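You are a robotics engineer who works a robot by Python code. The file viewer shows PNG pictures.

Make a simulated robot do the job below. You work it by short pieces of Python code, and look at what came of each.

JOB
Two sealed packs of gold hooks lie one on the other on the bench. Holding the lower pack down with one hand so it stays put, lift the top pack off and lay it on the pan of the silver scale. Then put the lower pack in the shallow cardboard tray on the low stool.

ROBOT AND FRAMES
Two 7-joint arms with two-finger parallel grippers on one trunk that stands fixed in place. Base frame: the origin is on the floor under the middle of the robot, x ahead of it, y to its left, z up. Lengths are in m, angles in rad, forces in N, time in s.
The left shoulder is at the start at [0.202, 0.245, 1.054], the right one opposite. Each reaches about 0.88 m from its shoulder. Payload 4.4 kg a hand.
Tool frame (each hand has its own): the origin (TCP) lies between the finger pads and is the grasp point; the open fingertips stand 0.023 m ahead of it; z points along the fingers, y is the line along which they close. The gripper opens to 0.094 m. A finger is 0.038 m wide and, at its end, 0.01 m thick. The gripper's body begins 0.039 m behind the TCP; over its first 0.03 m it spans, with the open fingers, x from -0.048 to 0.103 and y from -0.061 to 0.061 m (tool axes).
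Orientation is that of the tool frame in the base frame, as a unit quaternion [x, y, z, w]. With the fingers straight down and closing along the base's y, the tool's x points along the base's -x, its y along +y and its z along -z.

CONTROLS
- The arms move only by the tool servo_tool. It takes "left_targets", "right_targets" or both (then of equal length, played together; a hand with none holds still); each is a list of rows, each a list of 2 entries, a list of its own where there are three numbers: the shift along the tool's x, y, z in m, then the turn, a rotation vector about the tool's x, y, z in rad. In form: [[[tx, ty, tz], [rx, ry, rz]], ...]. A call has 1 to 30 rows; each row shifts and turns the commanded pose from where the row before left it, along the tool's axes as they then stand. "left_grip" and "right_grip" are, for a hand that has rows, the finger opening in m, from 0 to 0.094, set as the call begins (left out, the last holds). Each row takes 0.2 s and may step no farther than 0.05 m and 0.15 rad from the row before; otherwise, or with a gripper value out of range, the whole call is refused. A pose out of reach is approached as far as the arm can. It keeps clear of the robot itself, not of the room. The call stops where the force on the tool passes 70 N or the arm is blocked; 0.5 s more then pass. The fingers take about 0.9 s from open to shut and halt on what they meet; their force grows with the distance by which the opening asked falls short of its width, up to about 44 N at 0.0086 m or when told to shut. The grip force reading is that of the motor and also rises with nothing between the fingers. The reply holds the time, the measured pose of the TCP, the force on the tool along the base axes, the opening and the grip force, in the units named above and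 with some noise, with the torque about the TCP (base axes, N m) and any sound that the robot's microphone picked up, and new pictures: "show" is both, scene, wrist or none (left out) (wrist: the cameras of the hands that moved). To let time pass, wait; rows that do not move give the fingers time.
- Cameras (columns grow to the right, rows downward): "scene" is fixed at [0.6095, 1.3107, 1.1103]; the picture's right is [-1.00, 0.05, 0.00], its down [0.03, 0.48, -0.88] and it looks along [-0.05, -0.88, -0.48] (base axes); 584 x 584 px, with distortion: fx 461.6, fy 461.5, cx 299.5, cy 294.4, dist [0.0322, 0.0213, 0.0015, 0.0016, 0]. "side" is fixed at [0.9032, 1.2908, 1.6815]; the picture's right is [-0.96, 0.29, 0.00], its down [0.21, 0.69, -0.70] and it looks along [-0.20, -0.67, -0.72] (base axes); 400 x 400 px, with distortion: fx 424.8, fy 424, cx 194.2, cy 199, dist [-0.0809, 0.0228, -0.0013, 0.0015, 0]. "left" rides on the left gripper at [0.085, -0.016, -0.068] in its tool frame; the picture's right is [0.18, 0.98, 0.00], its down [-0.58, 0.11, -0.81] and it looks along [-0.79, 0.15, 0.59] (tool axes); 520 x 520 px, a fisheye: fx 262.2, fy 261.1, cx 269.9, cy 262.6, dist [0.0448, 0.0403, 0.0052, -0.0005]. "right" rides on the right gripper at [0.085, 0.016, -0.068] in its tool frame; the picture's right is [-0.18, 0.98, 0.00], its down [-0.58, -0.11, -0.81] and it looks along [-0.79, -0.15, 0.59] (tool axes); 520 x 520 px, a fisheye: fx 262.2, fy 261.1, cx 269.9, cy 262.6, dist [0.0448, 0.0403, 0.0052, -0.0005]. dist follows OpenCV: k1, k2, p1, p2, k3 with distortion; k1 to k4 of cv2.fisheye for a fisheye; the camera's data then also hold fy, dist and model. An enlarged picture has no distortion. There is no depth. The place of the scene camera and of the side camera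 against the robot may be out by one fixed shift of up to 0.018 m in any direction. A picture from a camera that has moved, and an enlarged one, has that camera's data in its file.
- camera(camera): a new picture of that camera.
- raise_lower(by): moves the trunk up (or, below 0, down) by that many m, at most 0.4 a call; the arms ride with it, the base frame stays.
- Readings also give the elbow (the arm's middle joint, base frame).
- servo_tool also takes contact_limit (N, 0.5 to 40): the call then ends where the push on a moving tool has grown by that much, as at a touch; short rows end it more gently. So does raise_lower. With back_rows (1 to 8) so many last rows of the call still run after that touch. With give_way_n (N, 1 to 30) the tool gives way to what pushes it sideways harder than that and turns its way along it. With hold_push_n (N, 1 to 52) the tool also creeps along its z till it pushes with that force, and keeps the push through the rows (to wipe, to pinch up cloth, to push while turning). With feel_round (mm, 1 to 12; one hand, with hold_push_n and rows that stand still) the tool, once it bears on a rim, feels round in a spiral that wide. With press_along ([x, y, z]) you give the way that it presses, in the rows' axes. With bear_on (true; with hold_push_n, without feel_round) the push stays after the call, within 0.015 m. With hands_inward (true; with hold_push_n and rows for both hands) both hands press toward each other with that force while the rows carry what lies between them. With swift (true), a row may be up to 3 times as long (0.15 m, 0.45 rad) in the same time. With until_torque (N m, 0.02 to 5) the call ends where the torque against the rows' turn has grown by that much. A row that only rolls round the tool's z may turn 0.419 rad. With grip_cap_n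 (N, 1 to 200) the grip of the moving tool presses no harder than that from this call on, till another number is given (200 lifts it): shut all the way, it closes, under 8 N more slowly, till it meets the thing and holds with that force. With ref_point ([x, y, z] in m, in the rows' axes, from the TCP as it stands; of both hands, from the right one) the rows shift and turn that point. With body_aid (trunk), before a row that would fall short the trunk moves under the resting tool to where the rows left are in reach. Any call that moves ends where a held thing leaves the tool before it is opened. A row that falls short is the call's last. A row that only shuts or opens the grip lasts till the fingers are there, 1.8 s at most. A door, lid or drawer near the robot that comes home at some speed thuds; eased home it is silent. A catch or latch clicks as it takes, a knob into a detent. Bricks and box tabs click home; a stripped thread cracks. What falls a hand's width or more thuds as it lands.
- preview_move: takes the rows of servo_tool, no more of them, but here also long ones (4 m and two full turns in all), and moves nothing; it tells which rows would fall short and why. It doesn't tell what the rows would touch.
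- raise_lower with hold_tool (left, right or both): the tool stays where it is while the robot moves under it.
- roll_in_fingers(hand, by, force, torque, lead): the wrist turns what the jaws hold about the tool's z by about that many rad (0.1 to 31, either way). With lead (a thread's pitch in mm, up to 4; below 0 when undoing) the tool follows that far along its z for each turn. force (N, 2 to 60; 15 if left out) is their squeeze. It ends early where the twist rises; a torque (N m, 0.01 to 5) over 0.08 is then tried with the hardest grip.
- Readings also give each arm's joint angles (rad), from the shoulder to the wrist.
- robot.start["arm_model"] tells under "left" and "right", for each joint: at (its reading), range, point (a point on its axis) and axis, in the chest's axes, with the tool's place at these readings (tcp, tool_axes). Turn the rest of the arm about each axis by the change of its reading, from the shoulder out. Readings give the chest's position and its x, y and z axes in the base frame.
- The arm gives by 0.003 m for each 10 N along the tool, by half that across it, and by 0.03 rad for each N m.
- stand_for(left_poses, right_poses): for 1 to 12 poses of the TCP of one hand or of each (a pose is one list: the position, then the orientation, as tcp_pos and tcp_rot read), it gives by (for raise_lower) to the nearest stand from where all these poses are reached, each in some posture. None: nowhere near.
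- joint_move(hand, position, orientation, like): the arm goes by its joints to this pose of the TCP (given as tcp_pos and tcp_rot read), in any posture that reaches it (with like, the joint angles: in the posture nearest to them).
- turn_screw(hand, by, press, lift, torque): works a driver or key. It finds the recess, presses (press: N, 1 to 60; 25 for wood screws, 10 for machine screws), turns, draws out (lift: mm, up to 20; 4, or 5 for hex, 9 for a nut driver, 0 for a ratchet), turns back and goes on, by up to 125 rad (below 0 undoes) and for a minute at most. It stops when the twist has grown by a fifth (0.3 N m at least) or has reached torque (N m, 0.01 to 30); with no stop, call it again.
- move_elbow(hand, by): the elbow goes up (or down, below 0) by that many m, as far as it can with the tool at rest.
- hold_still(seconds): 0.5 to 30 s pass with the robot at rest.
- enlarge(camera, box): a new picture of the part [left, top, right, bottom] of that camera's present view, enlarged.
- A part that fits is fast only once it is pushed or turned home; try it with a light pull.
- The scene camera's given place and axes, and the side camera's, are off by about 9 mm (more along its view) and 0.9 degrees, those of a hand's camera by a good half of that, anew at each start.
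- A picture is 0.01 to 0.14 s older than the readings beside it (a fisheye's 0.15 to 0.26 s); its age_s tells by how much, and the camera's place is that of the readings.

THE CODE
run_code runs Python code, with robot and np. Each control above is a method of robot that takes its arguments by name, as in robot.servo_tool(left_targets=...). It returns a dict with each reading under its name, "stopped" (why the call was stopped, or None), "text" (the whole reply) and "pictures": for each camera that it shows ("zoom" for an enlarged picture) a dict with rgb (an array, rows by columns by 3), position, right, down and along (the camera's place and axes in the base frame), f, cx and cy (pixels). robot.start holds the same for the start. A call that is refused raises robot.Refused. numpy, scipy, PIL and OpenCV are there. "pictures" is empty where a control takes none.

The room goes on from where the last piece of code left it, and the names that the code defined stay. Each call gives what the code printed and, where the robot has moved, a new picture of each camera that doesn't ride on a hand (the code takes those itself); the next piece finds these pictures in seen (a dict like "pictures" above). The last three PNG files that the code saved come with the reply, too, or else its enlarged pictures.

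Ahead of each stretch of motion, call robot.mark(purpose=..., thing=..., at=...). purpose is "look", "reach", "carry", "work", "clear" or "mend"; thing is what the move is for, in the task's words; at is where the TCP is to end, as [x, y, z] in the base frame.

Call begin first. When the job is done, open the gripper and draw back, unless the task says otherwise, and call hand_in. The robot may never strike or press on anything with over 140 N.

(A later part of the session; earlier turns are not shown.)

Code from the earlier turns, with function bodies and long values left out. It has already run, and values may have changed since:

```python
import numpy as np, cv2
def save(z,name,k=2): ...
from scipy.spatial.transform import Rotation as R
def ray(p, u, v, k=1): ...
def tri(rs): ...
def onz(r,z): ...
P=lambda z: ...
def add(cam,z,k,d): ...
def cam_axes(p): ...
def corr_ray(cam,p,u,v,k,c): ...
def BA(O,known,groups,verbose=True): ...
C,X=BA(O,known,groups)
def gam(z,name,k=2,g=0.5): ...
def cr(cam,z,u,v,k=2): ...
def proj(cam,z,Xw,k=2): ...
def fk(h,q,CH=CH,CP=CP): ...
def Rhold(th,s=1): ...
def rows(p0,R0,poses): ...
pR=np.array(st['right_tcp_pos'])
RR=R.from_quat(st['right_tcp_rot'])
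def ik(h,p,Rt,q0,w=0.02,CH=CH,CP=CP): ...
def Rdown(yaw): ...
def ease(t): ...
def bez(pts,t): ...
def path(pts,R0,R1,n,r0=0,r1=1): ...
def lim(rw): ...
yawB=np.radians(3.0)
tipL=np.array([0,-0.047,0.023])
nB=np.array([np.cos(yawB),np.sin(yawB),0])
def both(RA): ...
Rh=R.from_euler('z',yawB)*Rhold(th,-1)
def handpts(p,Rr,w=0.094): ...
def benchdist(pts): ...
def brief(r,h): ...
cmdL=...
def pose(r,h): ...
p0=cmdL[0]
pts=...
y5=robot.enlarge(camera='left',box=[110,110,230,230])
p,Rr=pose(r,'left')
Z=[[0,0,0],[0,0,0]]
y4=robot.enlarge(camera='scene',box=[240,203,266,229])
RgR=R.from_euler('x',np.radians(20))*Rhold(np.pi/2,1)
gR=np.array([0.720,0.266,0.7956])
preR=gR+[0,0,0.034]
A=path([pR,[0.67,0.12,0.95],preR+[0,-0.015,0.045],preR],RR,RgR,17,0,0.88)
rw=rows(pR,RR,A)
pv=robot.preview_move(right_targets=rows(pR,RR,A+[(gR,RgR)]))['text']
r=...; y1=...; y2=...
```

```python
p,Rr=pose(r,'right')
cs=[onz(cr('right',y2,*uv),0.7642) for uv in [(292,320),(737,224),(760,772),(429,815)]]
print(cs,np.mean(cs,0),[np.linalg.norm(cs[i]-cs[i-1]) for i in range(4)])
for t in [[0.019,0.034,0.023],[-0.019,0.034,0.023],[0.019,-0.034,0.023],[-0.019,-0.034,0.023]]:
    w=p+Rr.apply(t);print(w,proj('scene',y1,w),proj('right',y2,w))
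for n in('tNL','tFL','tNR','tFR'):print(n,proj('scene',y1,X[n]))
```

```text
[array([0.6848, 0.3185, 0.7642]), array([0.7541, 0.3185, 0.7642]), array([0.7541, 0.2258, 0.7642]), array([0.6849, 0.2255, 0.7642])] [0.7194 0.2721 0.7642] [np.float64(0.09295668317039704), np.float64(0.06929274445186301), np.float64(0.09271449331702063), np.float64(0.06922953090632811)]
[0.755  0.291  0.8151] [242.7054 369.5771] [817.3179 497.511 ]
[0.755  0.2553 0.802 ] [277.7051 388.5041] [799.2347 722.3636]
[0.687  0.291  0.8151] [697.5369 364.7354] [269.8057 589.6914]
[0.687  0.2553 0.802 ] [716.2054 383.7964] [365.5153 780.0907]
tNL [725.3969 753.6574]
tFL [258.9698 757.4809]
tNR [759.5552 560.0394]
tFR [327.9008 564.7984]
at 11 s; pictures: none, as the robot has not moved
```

```python
gR=np.array([0.7187,0.2675,0.7952])
robot.mark(purpose='reach',thing='top pack',at=gR.tolist())
A=path([preR,[gR[0],gR[1],0.815],gR],RgR,RgR,5)
r=robot.servo_tool(right_targets=rows(preR,RgR,A));brief(r,'right')
if r['stopped'] is None and abs(r['right_wrist_force'][2])<2.5:
    r=robot.servo_tool(right_targets=[Z],right_grip=0.0,grip_cap_n=10);brief(r,'right');brief(r,'left')
cmdR=(gR,RgR)
y1=robot.enlarge(camera='scene',box=[200,165,280,245]);save(y1,'a.png')
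y2=robot.enlarge(camera='right',box=[150,70,390,310]);save(y2,'b.png')
```

```text
t 12.6 stopped None right [0.7184, 0.2691, 0.795] [0.696, 0.696, 0.125, -0.123] F [-0.4, 0.8, -0.1] T [0.0, -0.01, 0.0] w 0.068 0.0 q [1.981, 0.126, -1.183, 0.941, -1.782, 1.22, -0.382]
t 14.6 stopped None right [0.7182, 0.2686, 0.7955] [0.696, 0.696, 0.126, -0.122] F [0.5, 0.3, 0.6] T [-0.03, -0.01, -0.03] w 0.0497 10.9 q [1.981, 0.129, -1.185, 0.948, -1.785, 1.218, -0.377]
t 14.6 stopped None left [0.6554, 0.2652, 0.7018] [0.576, -0.547, 0.42, -0.439] F [0.7, 0.4, 5.4] T [0.02, -0.23, 0.03] w 0.094 0.1 q [0.421, 0.307, -0.03, 2.077, -0.326, -0.607, 2.15]
at 15 s; pictures: scene, side, a.png, b.png
```

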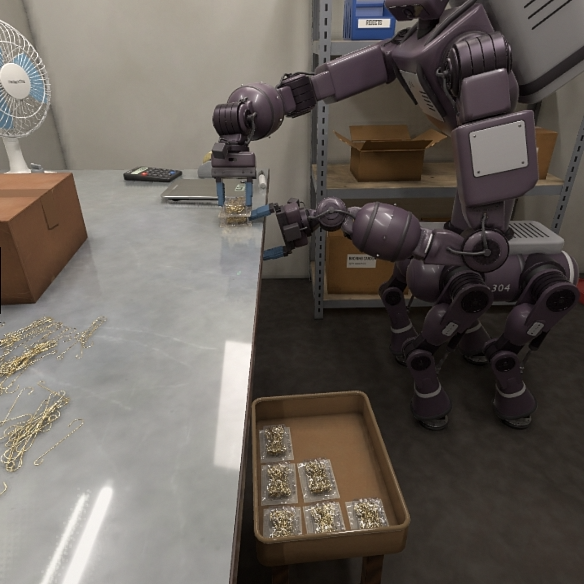

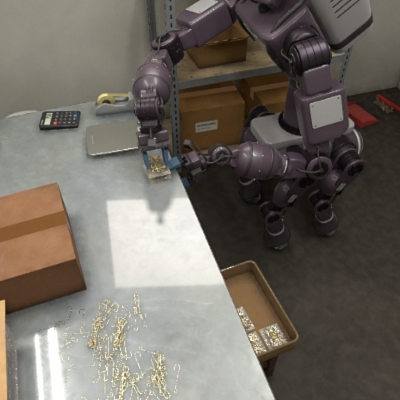

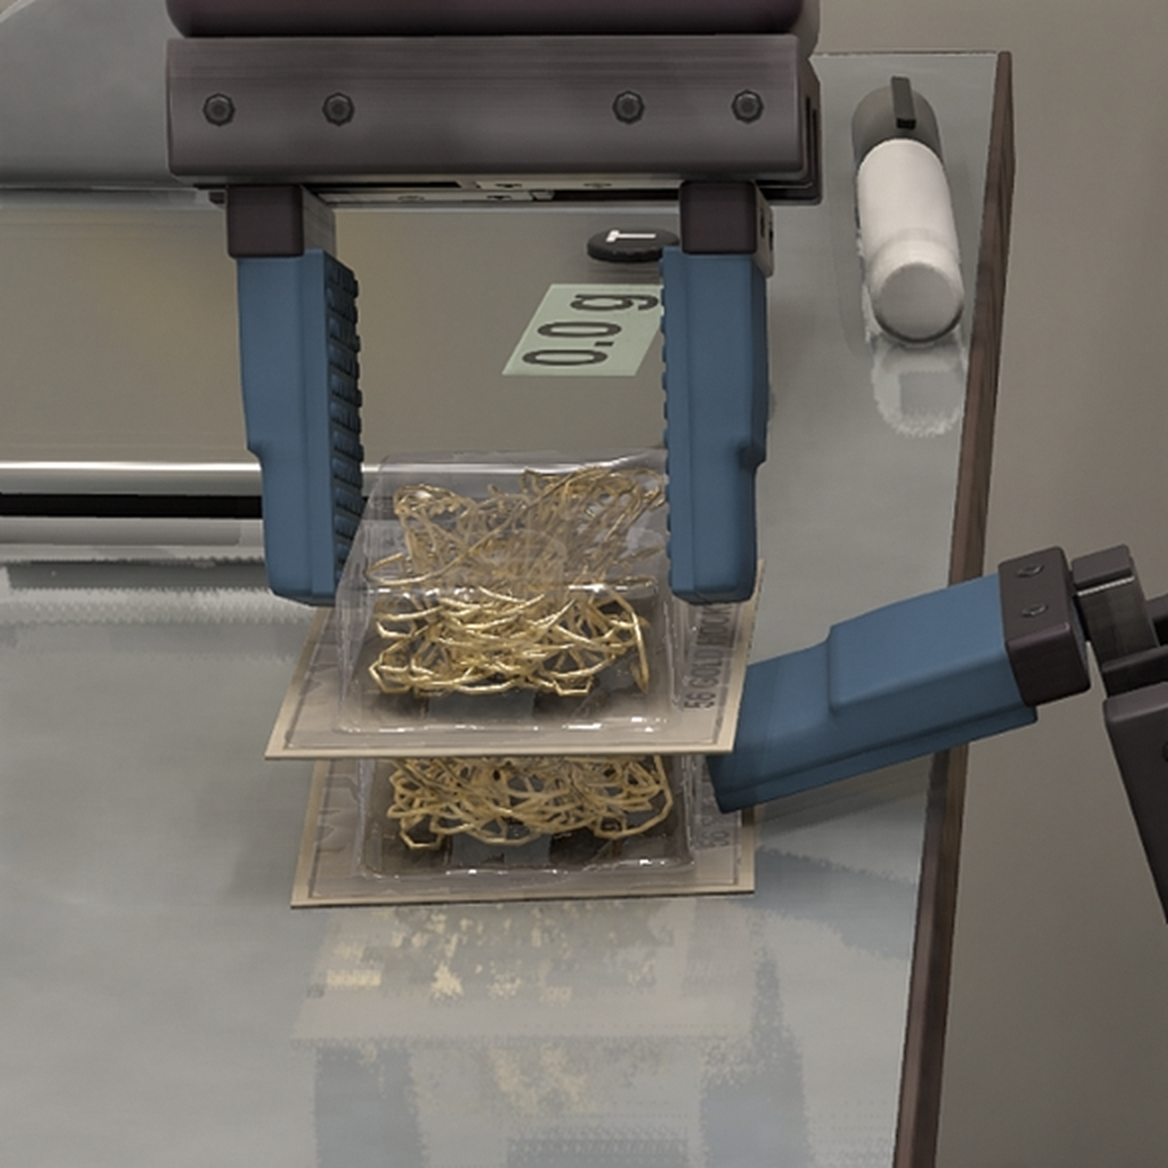

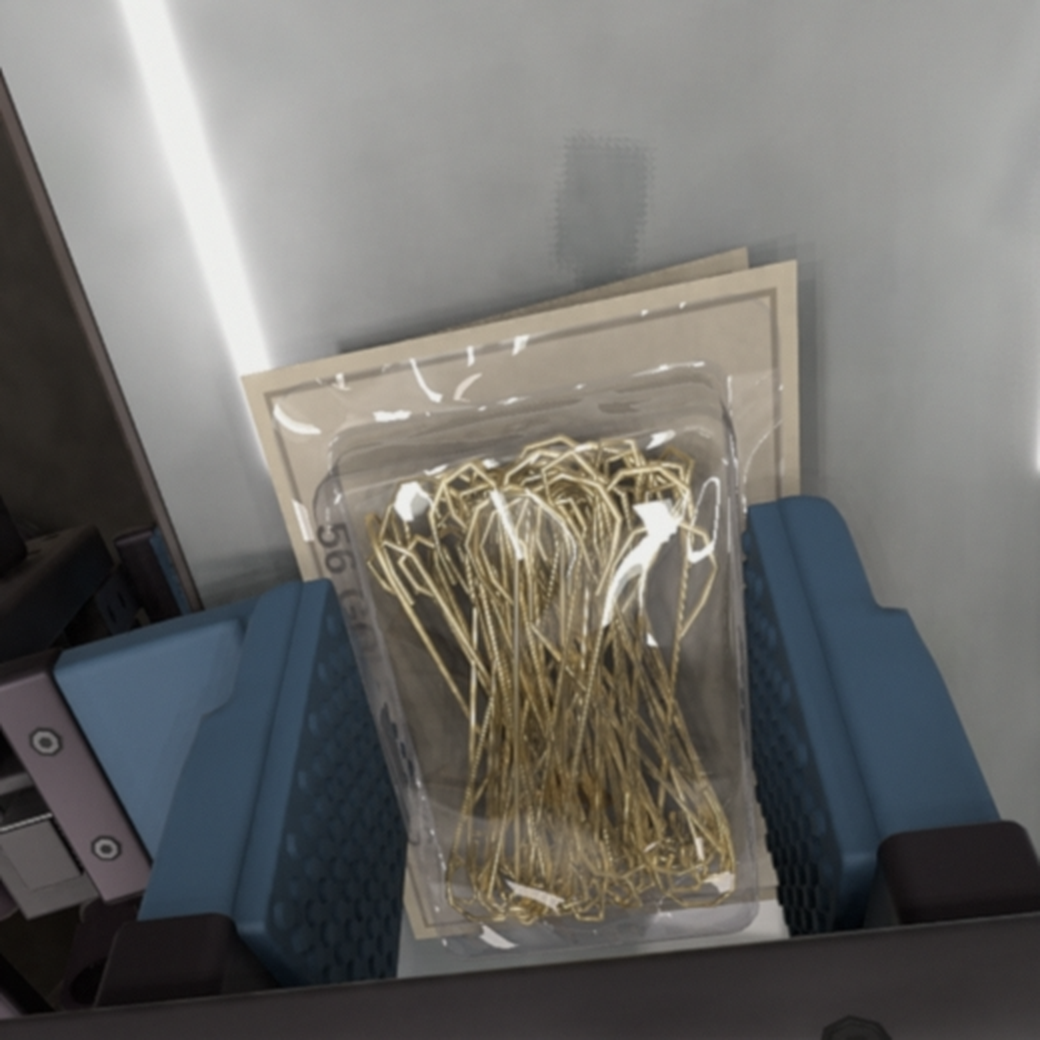

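```python
upR=gR+[0,0,0.028]
robot.mark(purpose='carry',thing='top pack',at=upR.tolist())
A=[(gR+[0,0,d],RgR) for d in (0.002,0.006,0.013,0.021,0.028)]
r=robot.servo_tool(right_targets=rows(gR,RgR,A));brief(r,'right');brief(r,'left');print(r.get('left_still pressing with'))
cmdR=(upR,RgR)
y1=robot.enlarge(camera='scene',box=[200,165,280,245]);save(y1,'a.png')
y2=robot.enlarge(camera='right',box=[150,70,390,310]);save(y2,'b.png')
```

```text
t 16.1 stopped None right [0.7193, 0.2673, 0.8251] [0.696, 0.696, 0.126, -0.122] F [-0.5, -0.5, -0.5] T [-0.02, -0.02, 0.02] w 0.0492 11.4 q [2.014, 0.15, -1.168, 0.981, -1.766, 1.255, -0.354]
t 16.1 stopped None left [0.6554, 0.2652, 0.7018] [0.576, -0.547, 0.42, -0.439] F [0.9, -0.7, 4.8] T [0.09, -0.19, -0.01] w 0.094 0.3 q [0.421, 0.307, -0.03, 2.079, -0.326, -0.607, 2.15]
6
at 16 s; pictures: scene, side, a.png, b.png
```

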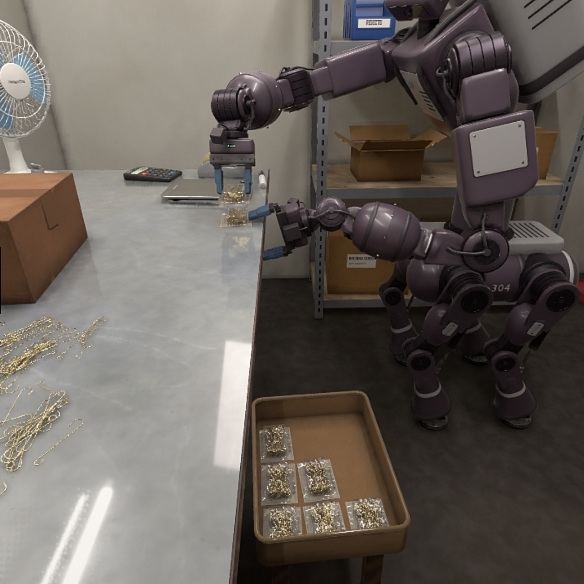

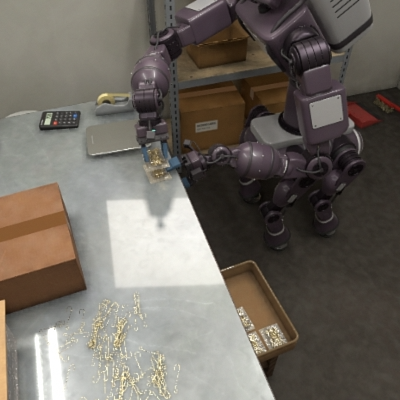

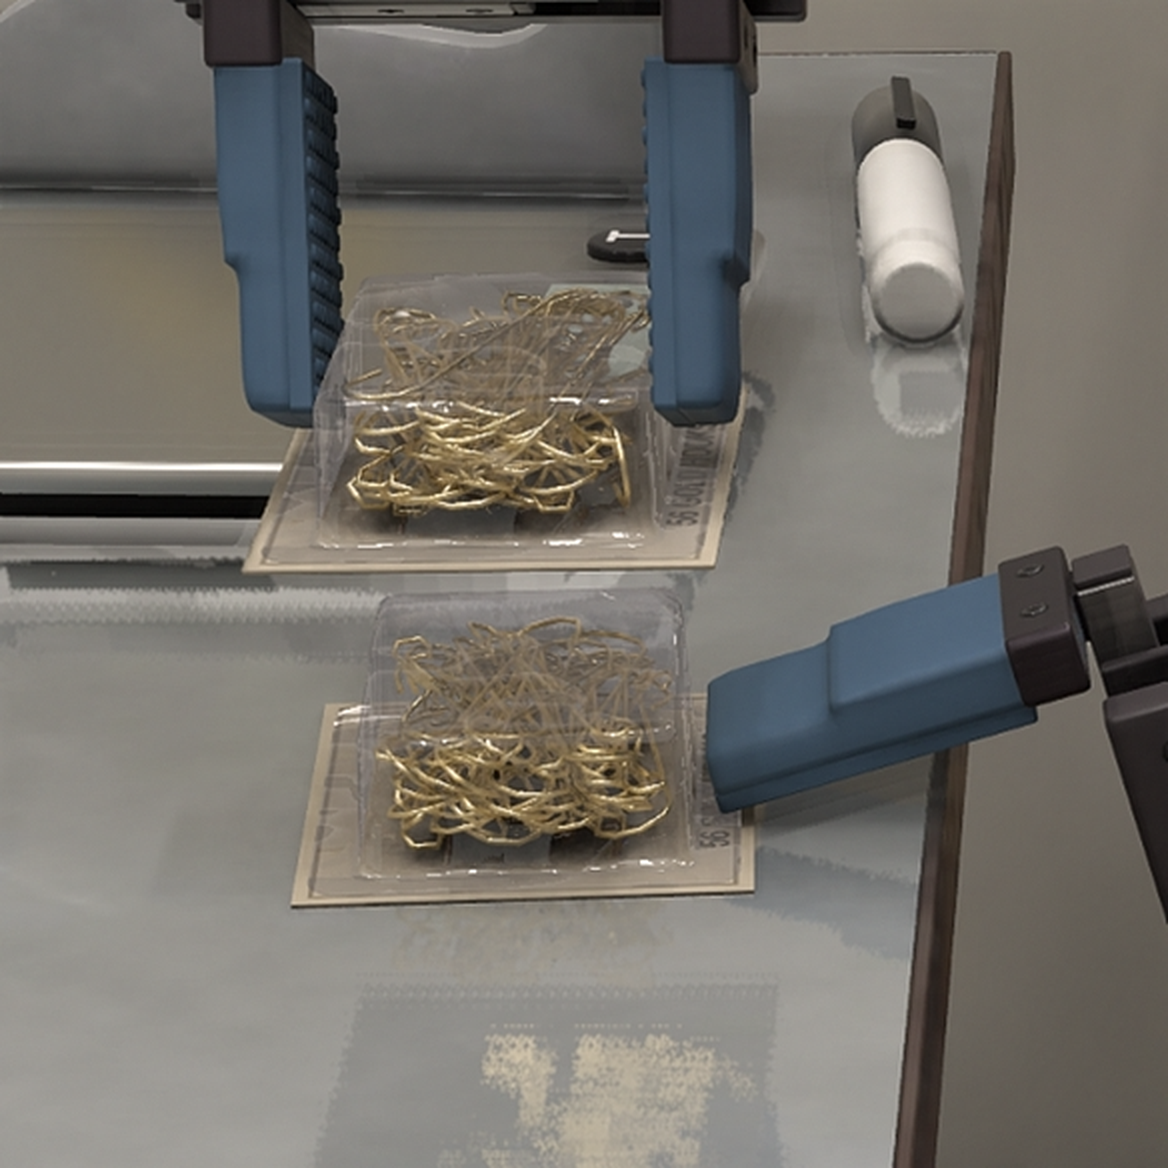

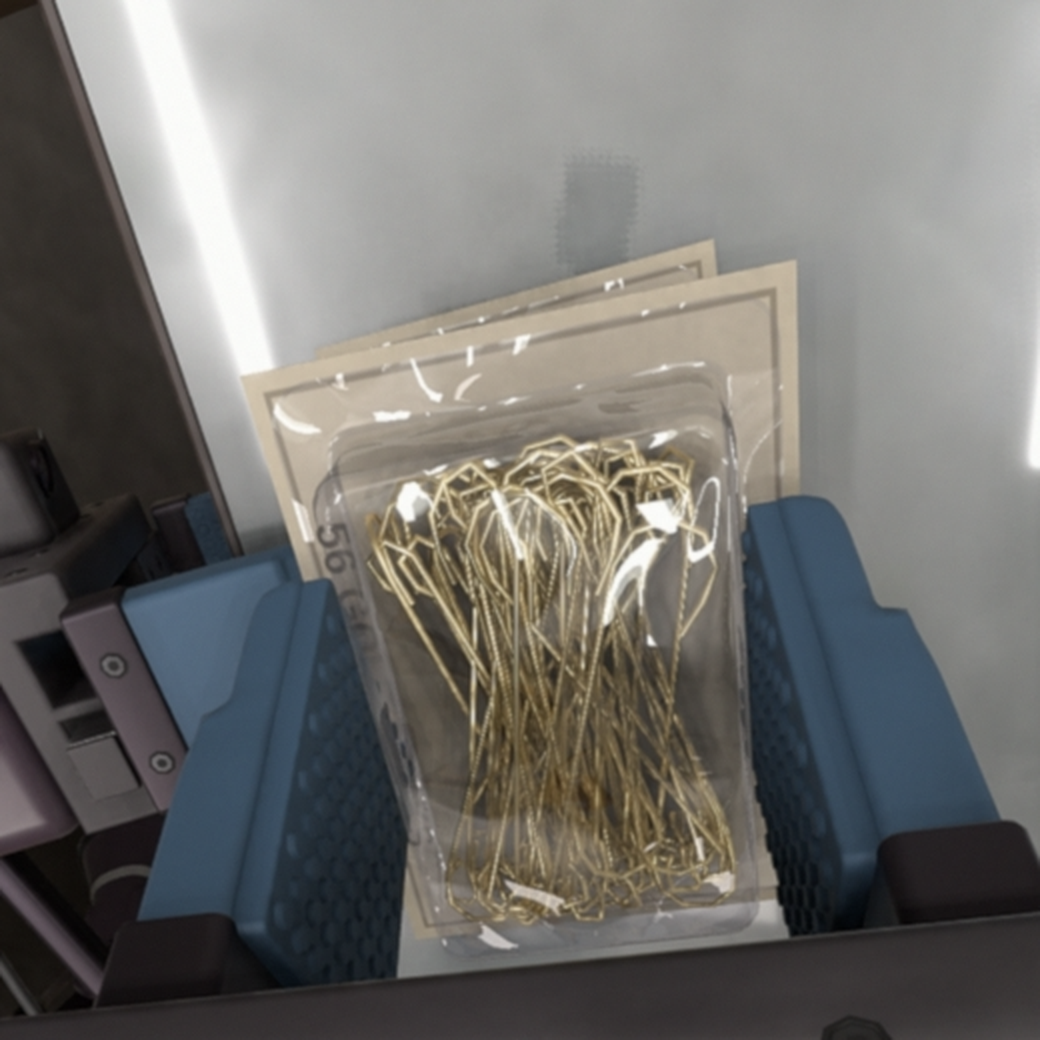

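```python
RsR=R.from_euler('z',np.radians(-3.5))*RgR
sR=np.array([0.815,0.056,0.7915]);aR=sR+[0,0,0.007]
A=path([upR,[0.735,0.235,0.85],[0.812,0.058,0.85],aR],RgR,RsR,12)
rw=rows(upR,RgR,A);print(lim(rw))
pv=robot.preview_move(right_targets=rw)['text'];print(pv)
if pv.startswith('every'):
    robot.mark(purpose='carry',thing='top pack',at=sR.tolist())
    r=robot.servo_tool(right_targets=rw);brief(r,'right')
    if r['stopped'] is None:
        A=[(aR-[0,0,d],RsR) for d in (0.003,0.005,0.0065,0.008,0.0095,0.011)]
        r=robot.servo_tool(right_targets=rows(aR,RsR,A),contact_limit=2);brief(r,'right');brief(r,'left')
    y1=robot.enlarge(camera='scene',box=[160,130,270,240]);save(y1,'a.png')
    y3=robot.enlarge(camera='side',box=[80,95,180,195]);save(y3,'c.png',2.5)
```

```text
(np.float64(0.03513747544884074), np.float64(0.006699014041581431))
every row is in reach
t 18.9 stopped None right [0.8158, 0.0561, 0.7984] [0.718, 0.674, 0.129, -0.117] F [1.1, 0.3, -0.7] T [0.0, -0.02, 0.03] w 0.0492 11.0 q [1.862, 0.569, -1.114, 1.18, -1.696, 1.265, -0.553]
t 20.6 stopped stopped in row 6 (right hand): the force on the tool changed by as much as was asked; the commanded pose now lies on the row's line, as far along as the tool got right [0.8142, 0.0568, 0.791] [0.718, 0.674, 0.129, -0.117] F [0.2, 0.7, 0.4] T [-0.02, 0.01, 0.02] w 0.0492 11.0 q [1.854, 0.564, -1.117, 1.173, -1.702, 1.255, -0.559]
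t 20.6 stopped stopped in row 6 (right hand): the force on the tool changed by as much as was asked; the commanded pose now lies on the row's line, as far along as the tool got left [0.6563, 0.2631, 0.7025] [0.576, -0.547, 0.42, -0.439] F [-0.9, -1.5, 5.6] T [0.05, -0.25, 0.01] w 0.094 0.0 q [0.421, 0.307, -0.03, 2.079, -0.326, -0.607, 2.15]
at 21 s; pictures: scene, side, a.png, c.png
```

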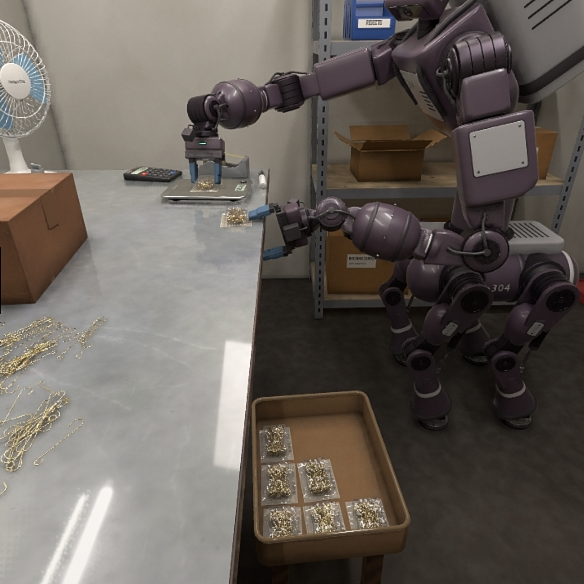

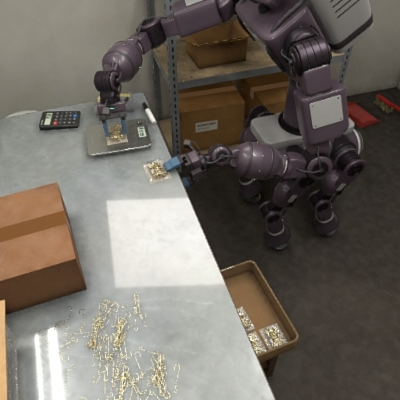

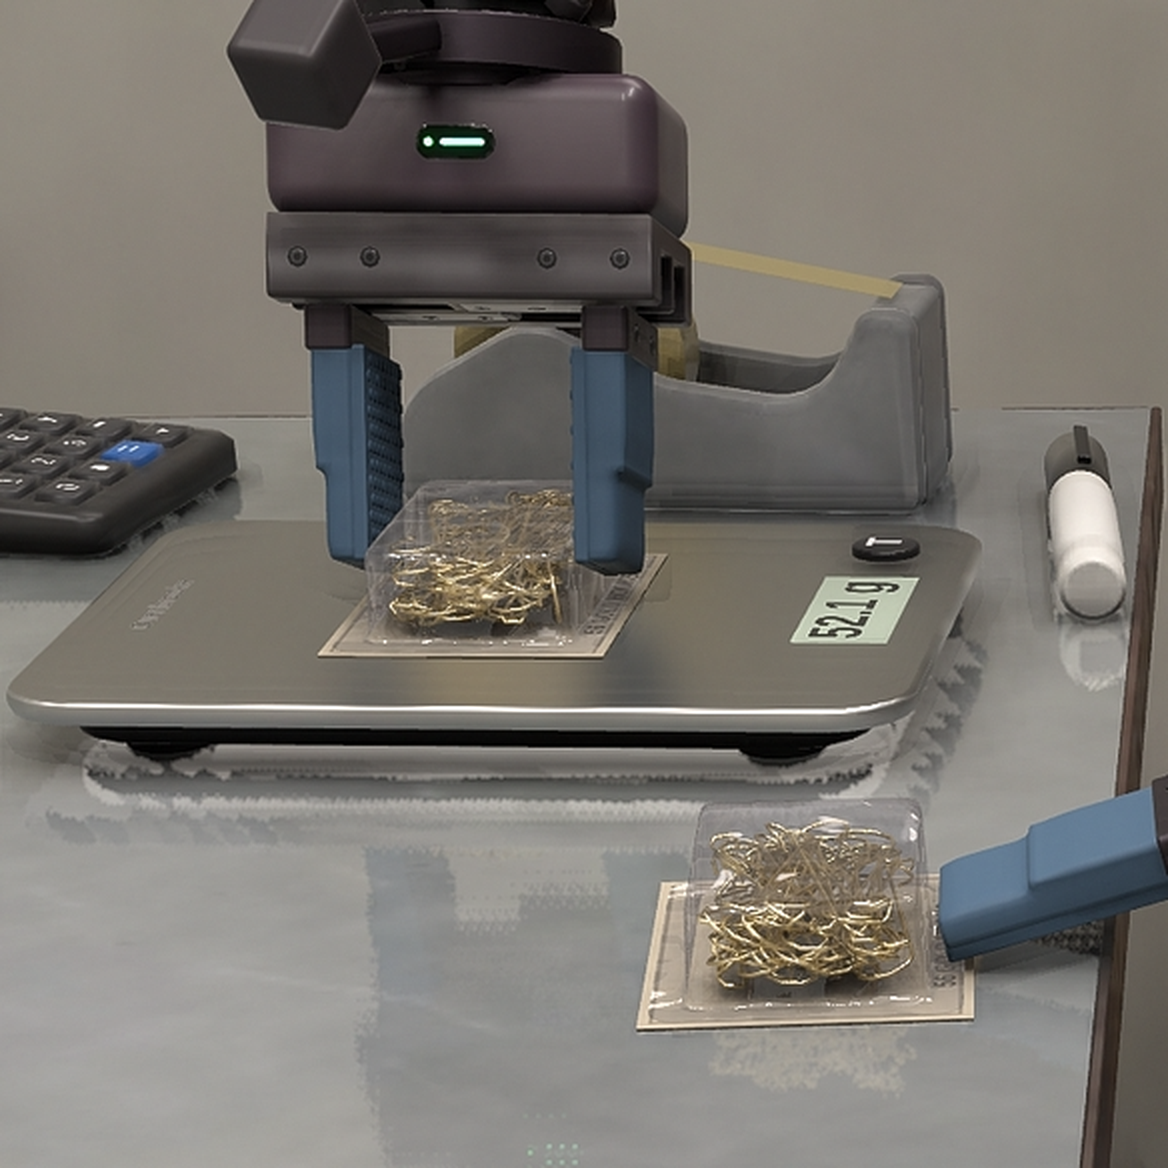

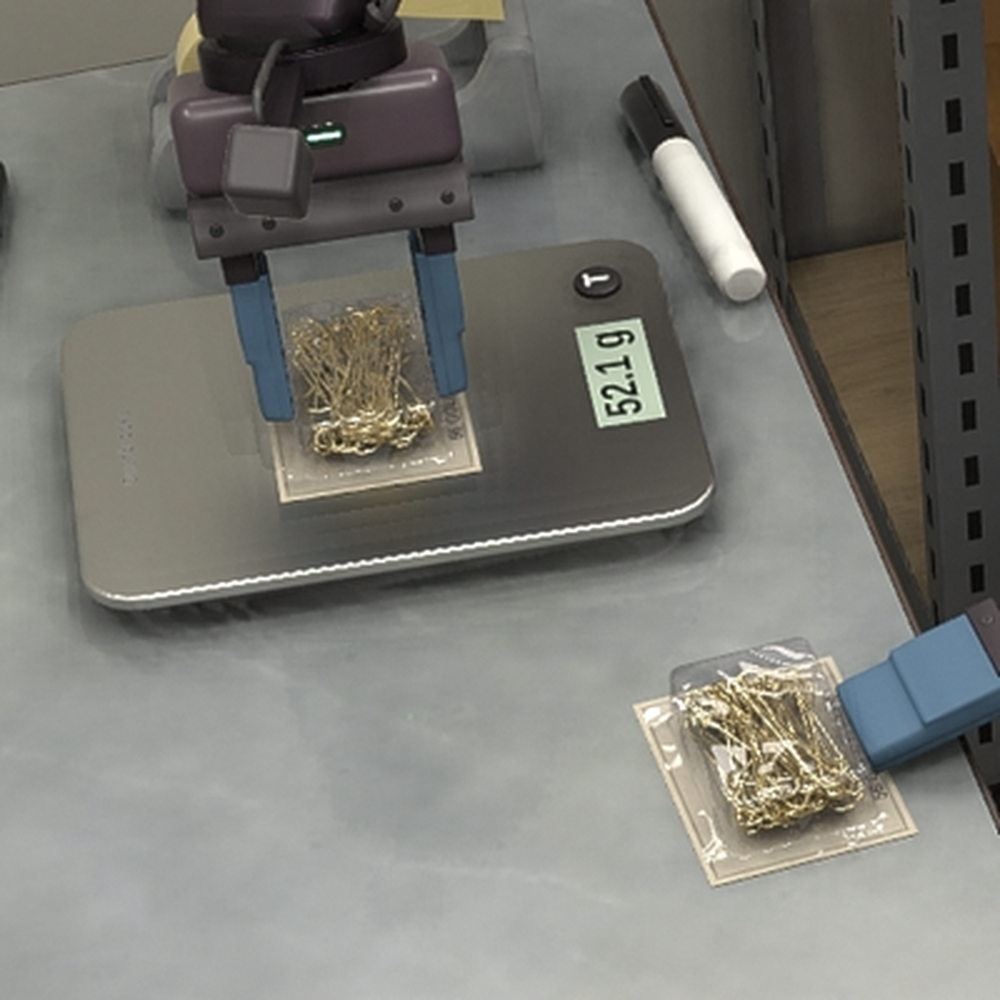

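```python
p=np.array([0.815,0.056,0.7912])
eR=np.array([0.72,-0.04,0.93])
robot.mark(purpose='clear',thing='top pack',at=eR.tolist())
r=robot.servo_tool(right_targets=[Z],right_grip=0.072);brief(r,'right')
A=path([p,p+[0,0,0.07],p+[-0.01,-0.015,0.12],eR],RsR,RsR,9)
rw=rows(p,RsR,A);print(lim(rw))
r=robot.servo_tool(right_targets=rw);brief(r,'right');brief(r,'left')
y1=robot.enlarge(camera='scene',box=[160,130,270,240]);save(y1,'a.png')
y3=robot.enlarge(camera='side',box=[80,95,180,195]);save(y3,'c.png',2.5)
```

```text
t 21.4 stopped None right [0.8152, 0.0577, 0.7901] [0.718, 0.674, 0.128, -0.119] F [-0.2, 0.8, -0.1] T [-0.01, -0.01, -0.02] w 0.0712 0.0 q [1.854, 0.564, -1.117, 1.169, -1.702, 1.255, -0.56]
(np.float64(0.031443604730456834), np.float64(0.0))
t 24.5 stopped None right [0.7205, -0.0379, 0.9312] [0.717, 0.675, 0.128, -0.118] F [0.6, 0.4, 0.4] T [0.0, -0.01, -0.03] w 0.0712 0.0 q [1.869, 0.951, -0.984, 1.777, -1.573, 1.429, -0.291]
t 24.5 stopped None left [0.6563, 0.2633, 0.7026] [0.576, -0.547, 0.42, -0.439] F [1.0, -1.5, 5.7] T [0.09, -0.18, -0.06] w 0.094 0.6 q [0.421, 0.309, -0.03, 2.079, -0.325, -0.606, 2.149]
at 25 s; pictures: scene, side, a.png, c.png
```

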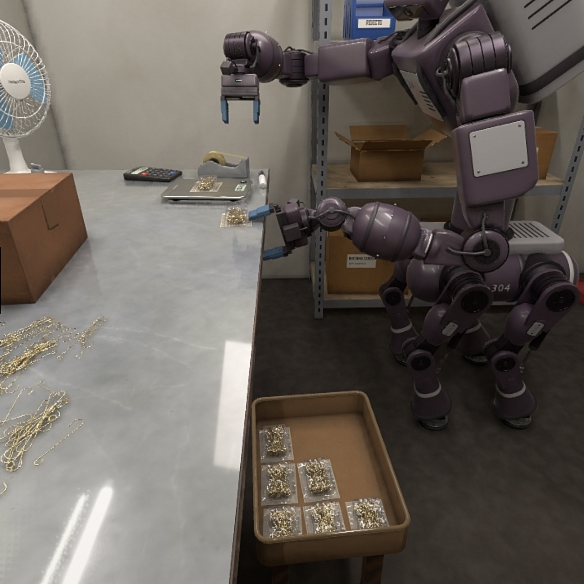

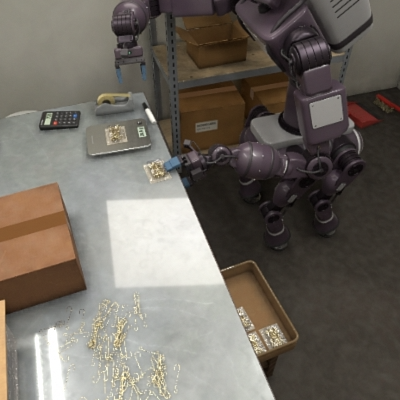

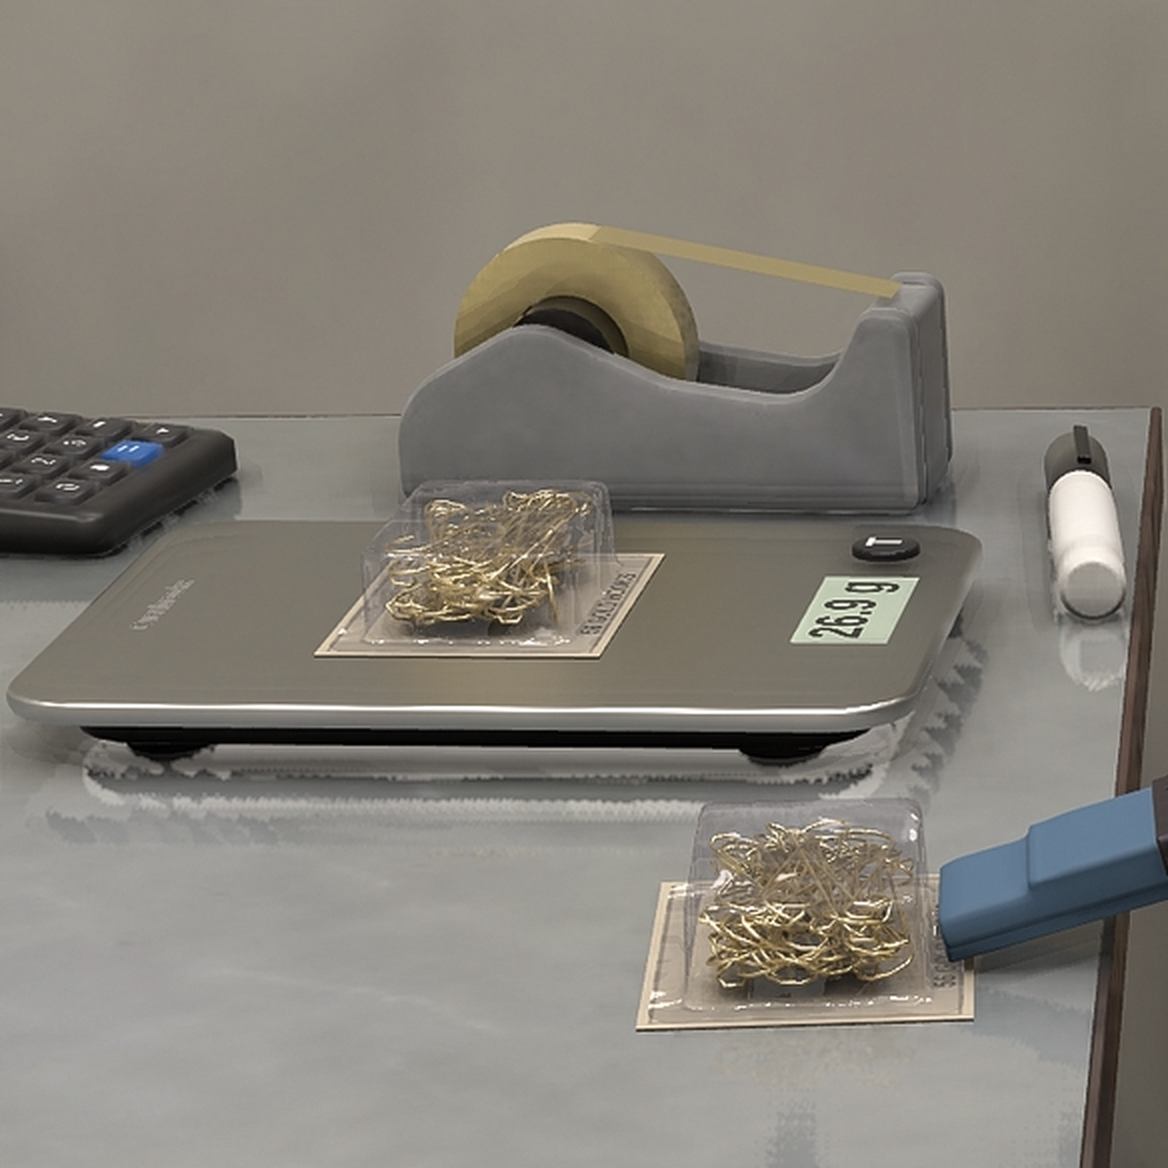

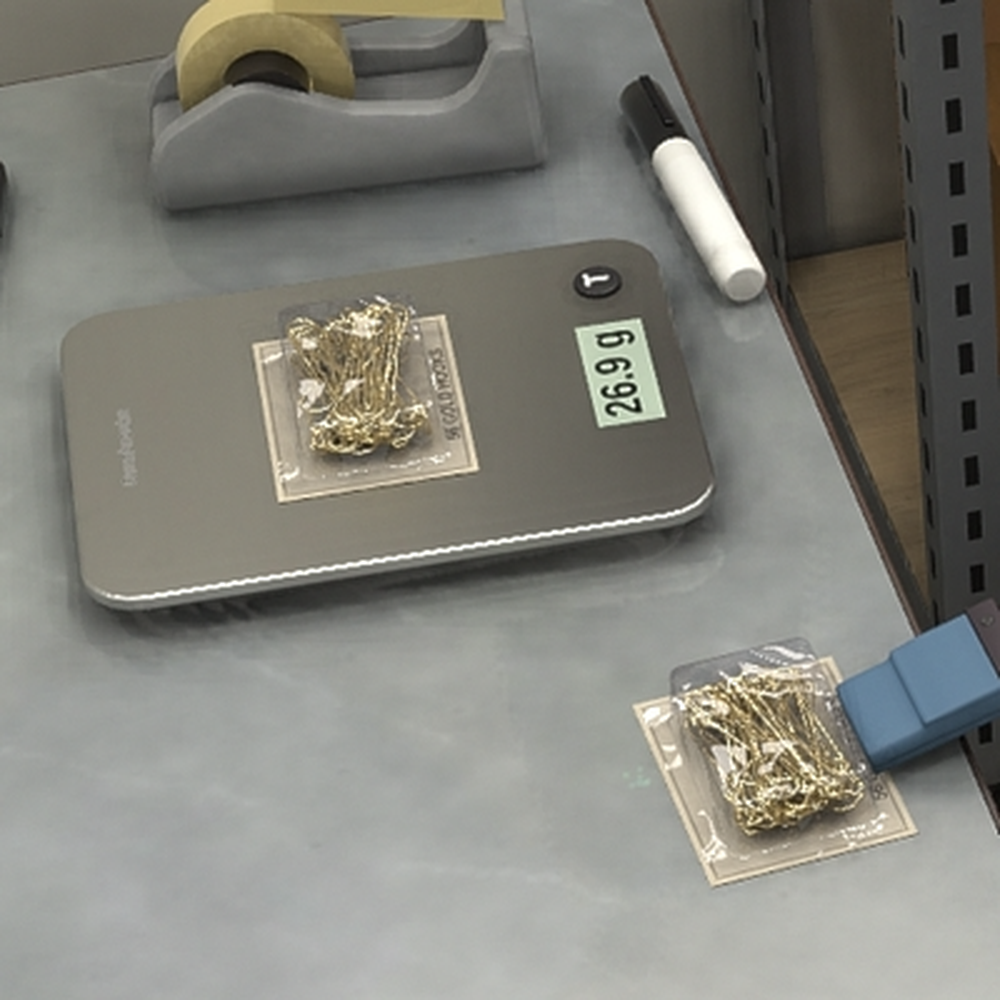

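```python
pH=np.array([0.6556,0.2655,0.7012])
RgL=R.from_euler('z',yawB)*R.from_euler('x',-np.radians(12))*Rhold(np.pi/2,-1)
gL=np.array([0.7195,0.271,0.771]);preL=gL+[0,0,0.034]
t0=pH+Rh.apply(tipL)+[0,0,0.006];t1=preL+RgL.apply(tipL)
tp=path([t0,t0+[-0.018,0,0.012],[0.668,0.268,0.80],[0.745,0.268,0.812],t1],Rh,RgL,14,0,0.95)
A=[(pH+[0,0,0.006],Rh)]+[(t-Rr.apply(tipL),Rr) for t,Rr in tp]
def dense(p,Rr,w=0.094):
    pts=[[sx,sy*(w/2+t),z] for sx in(-0.019,0,0.019) for sy in(-1,1) for z in np.linspace(-0.039,0.023,14) for t in (0,0.01 if z>0.002 else 0.014)]
    pts+=[[x,y,z] for x in(-0.048,0,0.05,0.103) for y in np.linspace(-0.061,0.061,13) for z in(-0.039,-0.069)]
    return p+Rr.apply(pts)
def boxd(pts,lo,hi): return np.linalg.norm(np.maximum(np.maximum(np.array(lo)-pts,pts-np.array(hi)),0),axis=1).min()
q=np.array(r['left_joint angles'])
for p_,R_ in A:
    d=dense(p_,R_);q,ep,er=ik('left',p_,R_,q)
    print(p_,round(benchdist(d),4),round(boxd(d,[0.693,0.23,0.74],[0.746,0.308,0.765]),4),round(boxd(d,[0.695,-0.03,0.74],[0.925,0.15,0.76]),3),q.round(2),round(ep,4))
rw=rows(pH,Rh,A);print(lim(rw))
RtL=R.from_euler('z',np.radians(4))*R.from_euler('x',-np.radians(12))*Rhold(np.pi/2,-1)
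tL=np.array([0.545,0.550,0.354])
Cc=path([gL,gL+[-0.01,0,0.10],[0.53,0.42,0.90],[0.50,0.55,0.70],tL+[0,0,0.12],tL],RgL,RtL,12)
print(robot.preview_move(left_targets=rows(pH,Rh,A+[(gL,RgL)]+Cc))['text'])
```

```text
[0.6556 0.2655 0.7072] 0.0065 0.0 0.058 [ 0.42  0.32 -0.03  2.09 -0.31 -0.64  2.14] 0.0
[0.6515 0.2653 0.7107] 0.0083 0.0007 0.061 [ 0.42  0.35 -0.04  2.12 -0.26 -0.71  2.13] 0.0
[0.6459 0.2652 0.7168] 0.0115 0.0032 0.066 [ 0.43  0.39 -0.05  2.17 -0.18 -0.82  2.11] 0.0
[0.6402 0.265  0.7258] 0.0166 0.0054 0.071 [ 0.45  0.43 -0.05  2.22 -0.08 -0.95  2.1 ] 0.0
[0.6359 0.265  0.7374] 0.0233 0.0092 0.078 [ 0.48  0.47 -0.04  2.26  0.03 -1.11  2.08] 0.0
[0.6345 0.2652 0.7511] 0.0312 0.0124 0.084 [ 0.53  0.51 -0.01  2.29  0.15 -1.29  2.07] 0.0
[0.6372 0.2655 0.7656] 0.0345 0.015 0.089 [ 0.61  0.54  0.02  2.29  0.28 -1.46  2.08] 0.0
[0.6444 0.266  0.7797] 0.0333 0.0209 0.094 [ 0.7   0.56  0.05  2.27  0.41 -1.63  2.08] 0.0
[0.6556 0.2667 0.7921] 0.0295 0.0263 0.099 [ 0.79  0.58  0.07  2.21  0.53 -1.78  2.09] 0.0
[0.6695 0.2676 0.8016] 0.029 0.029 0.103 [ 0.88  0.59  0.09  2.13  0.62 -1.9   2.1 ] 0.0
[0.6842 0.2685 0.8078] 0.0331 0.0289 0.106 [ 0.96  0.59  0.1   2.03  0.7  -2.    2.1 ] 0.0
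[0.6978 0.2695 0.8108] 0.0385 0.0263 0.105 [ 1.02  0.67  0.04  1.93  0.84 -2.01  2.17] 0.0
[0.7089 0.2703 0.8111] 0.0425 0.0243 0.104 [ 1.07  0.72 -0.01  1.84  0.95 -2.01  2.21] 0.0
[0.7161 0.2709 0.8088] 0.0428 0.0238 0.103 [ 1.1   0.74 -0.04  1.79  0.99 -2.01  2.21] 0.0
[0.7195 0.271  0.805 ] 0.0391 0.0239 0.101 [ 1.1   0.74 -0.05  1.77  0.99 -2.    2.21] 0.0
(np.float64(0.016897013161899146), np.float64(0.129459082866627))
every row is in reach
at 25 s; pictures: scene, side
```

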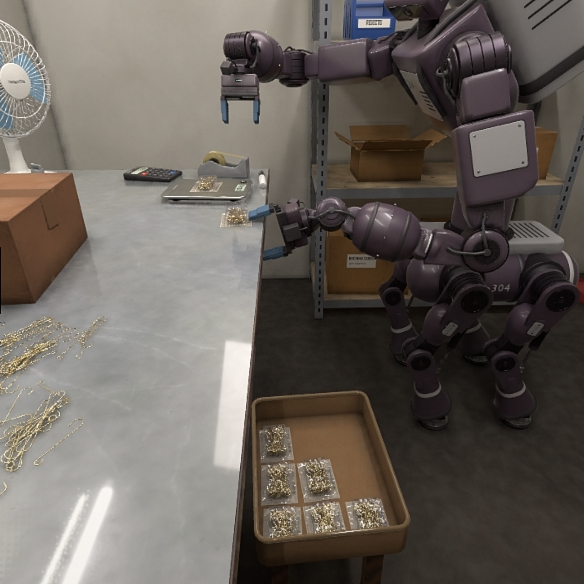

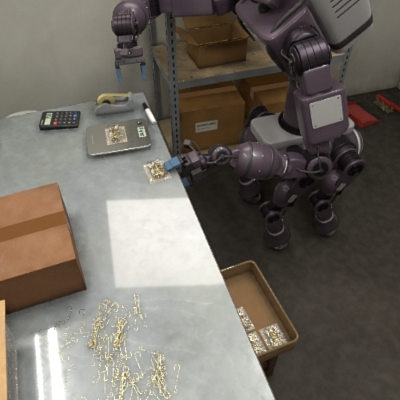

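```python
first=pH+[-0.001,0,0.006]
t0=first+Rh.apply(tipL)
tp=path([t0,t0+[-0.024,0,0.010],[0.668,0.268,0.80],[0.745,0.268,0.812],t1],Rh,RgL,14,0.02,0.95)
A=[(first,Rh)]+[(t-Rr.apply(tipL),Rr) for t,Rr in tp]
rw=rows(pH,Rh,A);print(lim(rw),[round(benchdist(dense(*a)),3) for a in A])
pv=robot.preview_move(left_targets=rw)['text'];print(pv)
if pv.startswith('every'):
    robot.mark(purpose='reach',thing='lower pack',at=preL.tolist())
    r=robot.servo_tool(left_targets=rw);brief(r,'left');print(r['left_elbow'])
    y1=robot.enlarge(camera='scene',box=[200,165,280,245]);save(y1,'a.png')
    y2=robot.enlarge(camera='left',box=[140,60,400,320]);save(y2,'b.png')
```

```text
(np.float64(0.01745229626451135), np.float64(0.1322431491648342)) [np.float64(0.007), np.float64(0.008), np.float64(0.011), np.float64(0.016), np.float64(0.023), np.float64(0.03), np.float64(0.036), np.float64(0.034), np.float64(0.03), np.float64(0.029), np.float64(0.033), np.float64(0.038), np.float64(0.042), np.float64(0.043), np.float64(0.039)]
every row is in reach
t 28.0 stopped None left [0.7196, 0.2725, 0.8034] [0.72, -0.686, 0.076, 0.07] F [-0.3, -0.4, 0.0] T [0.0, -0.01, 0.0] w 0.094 0.0 q [1.11, 0.819, -0.119, 1.775, 1.065, -1.927, 2.248]
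[0.437, 0.4522, 0.8174]
at 28 s; pictures: scene, side, a.png, b.png
```

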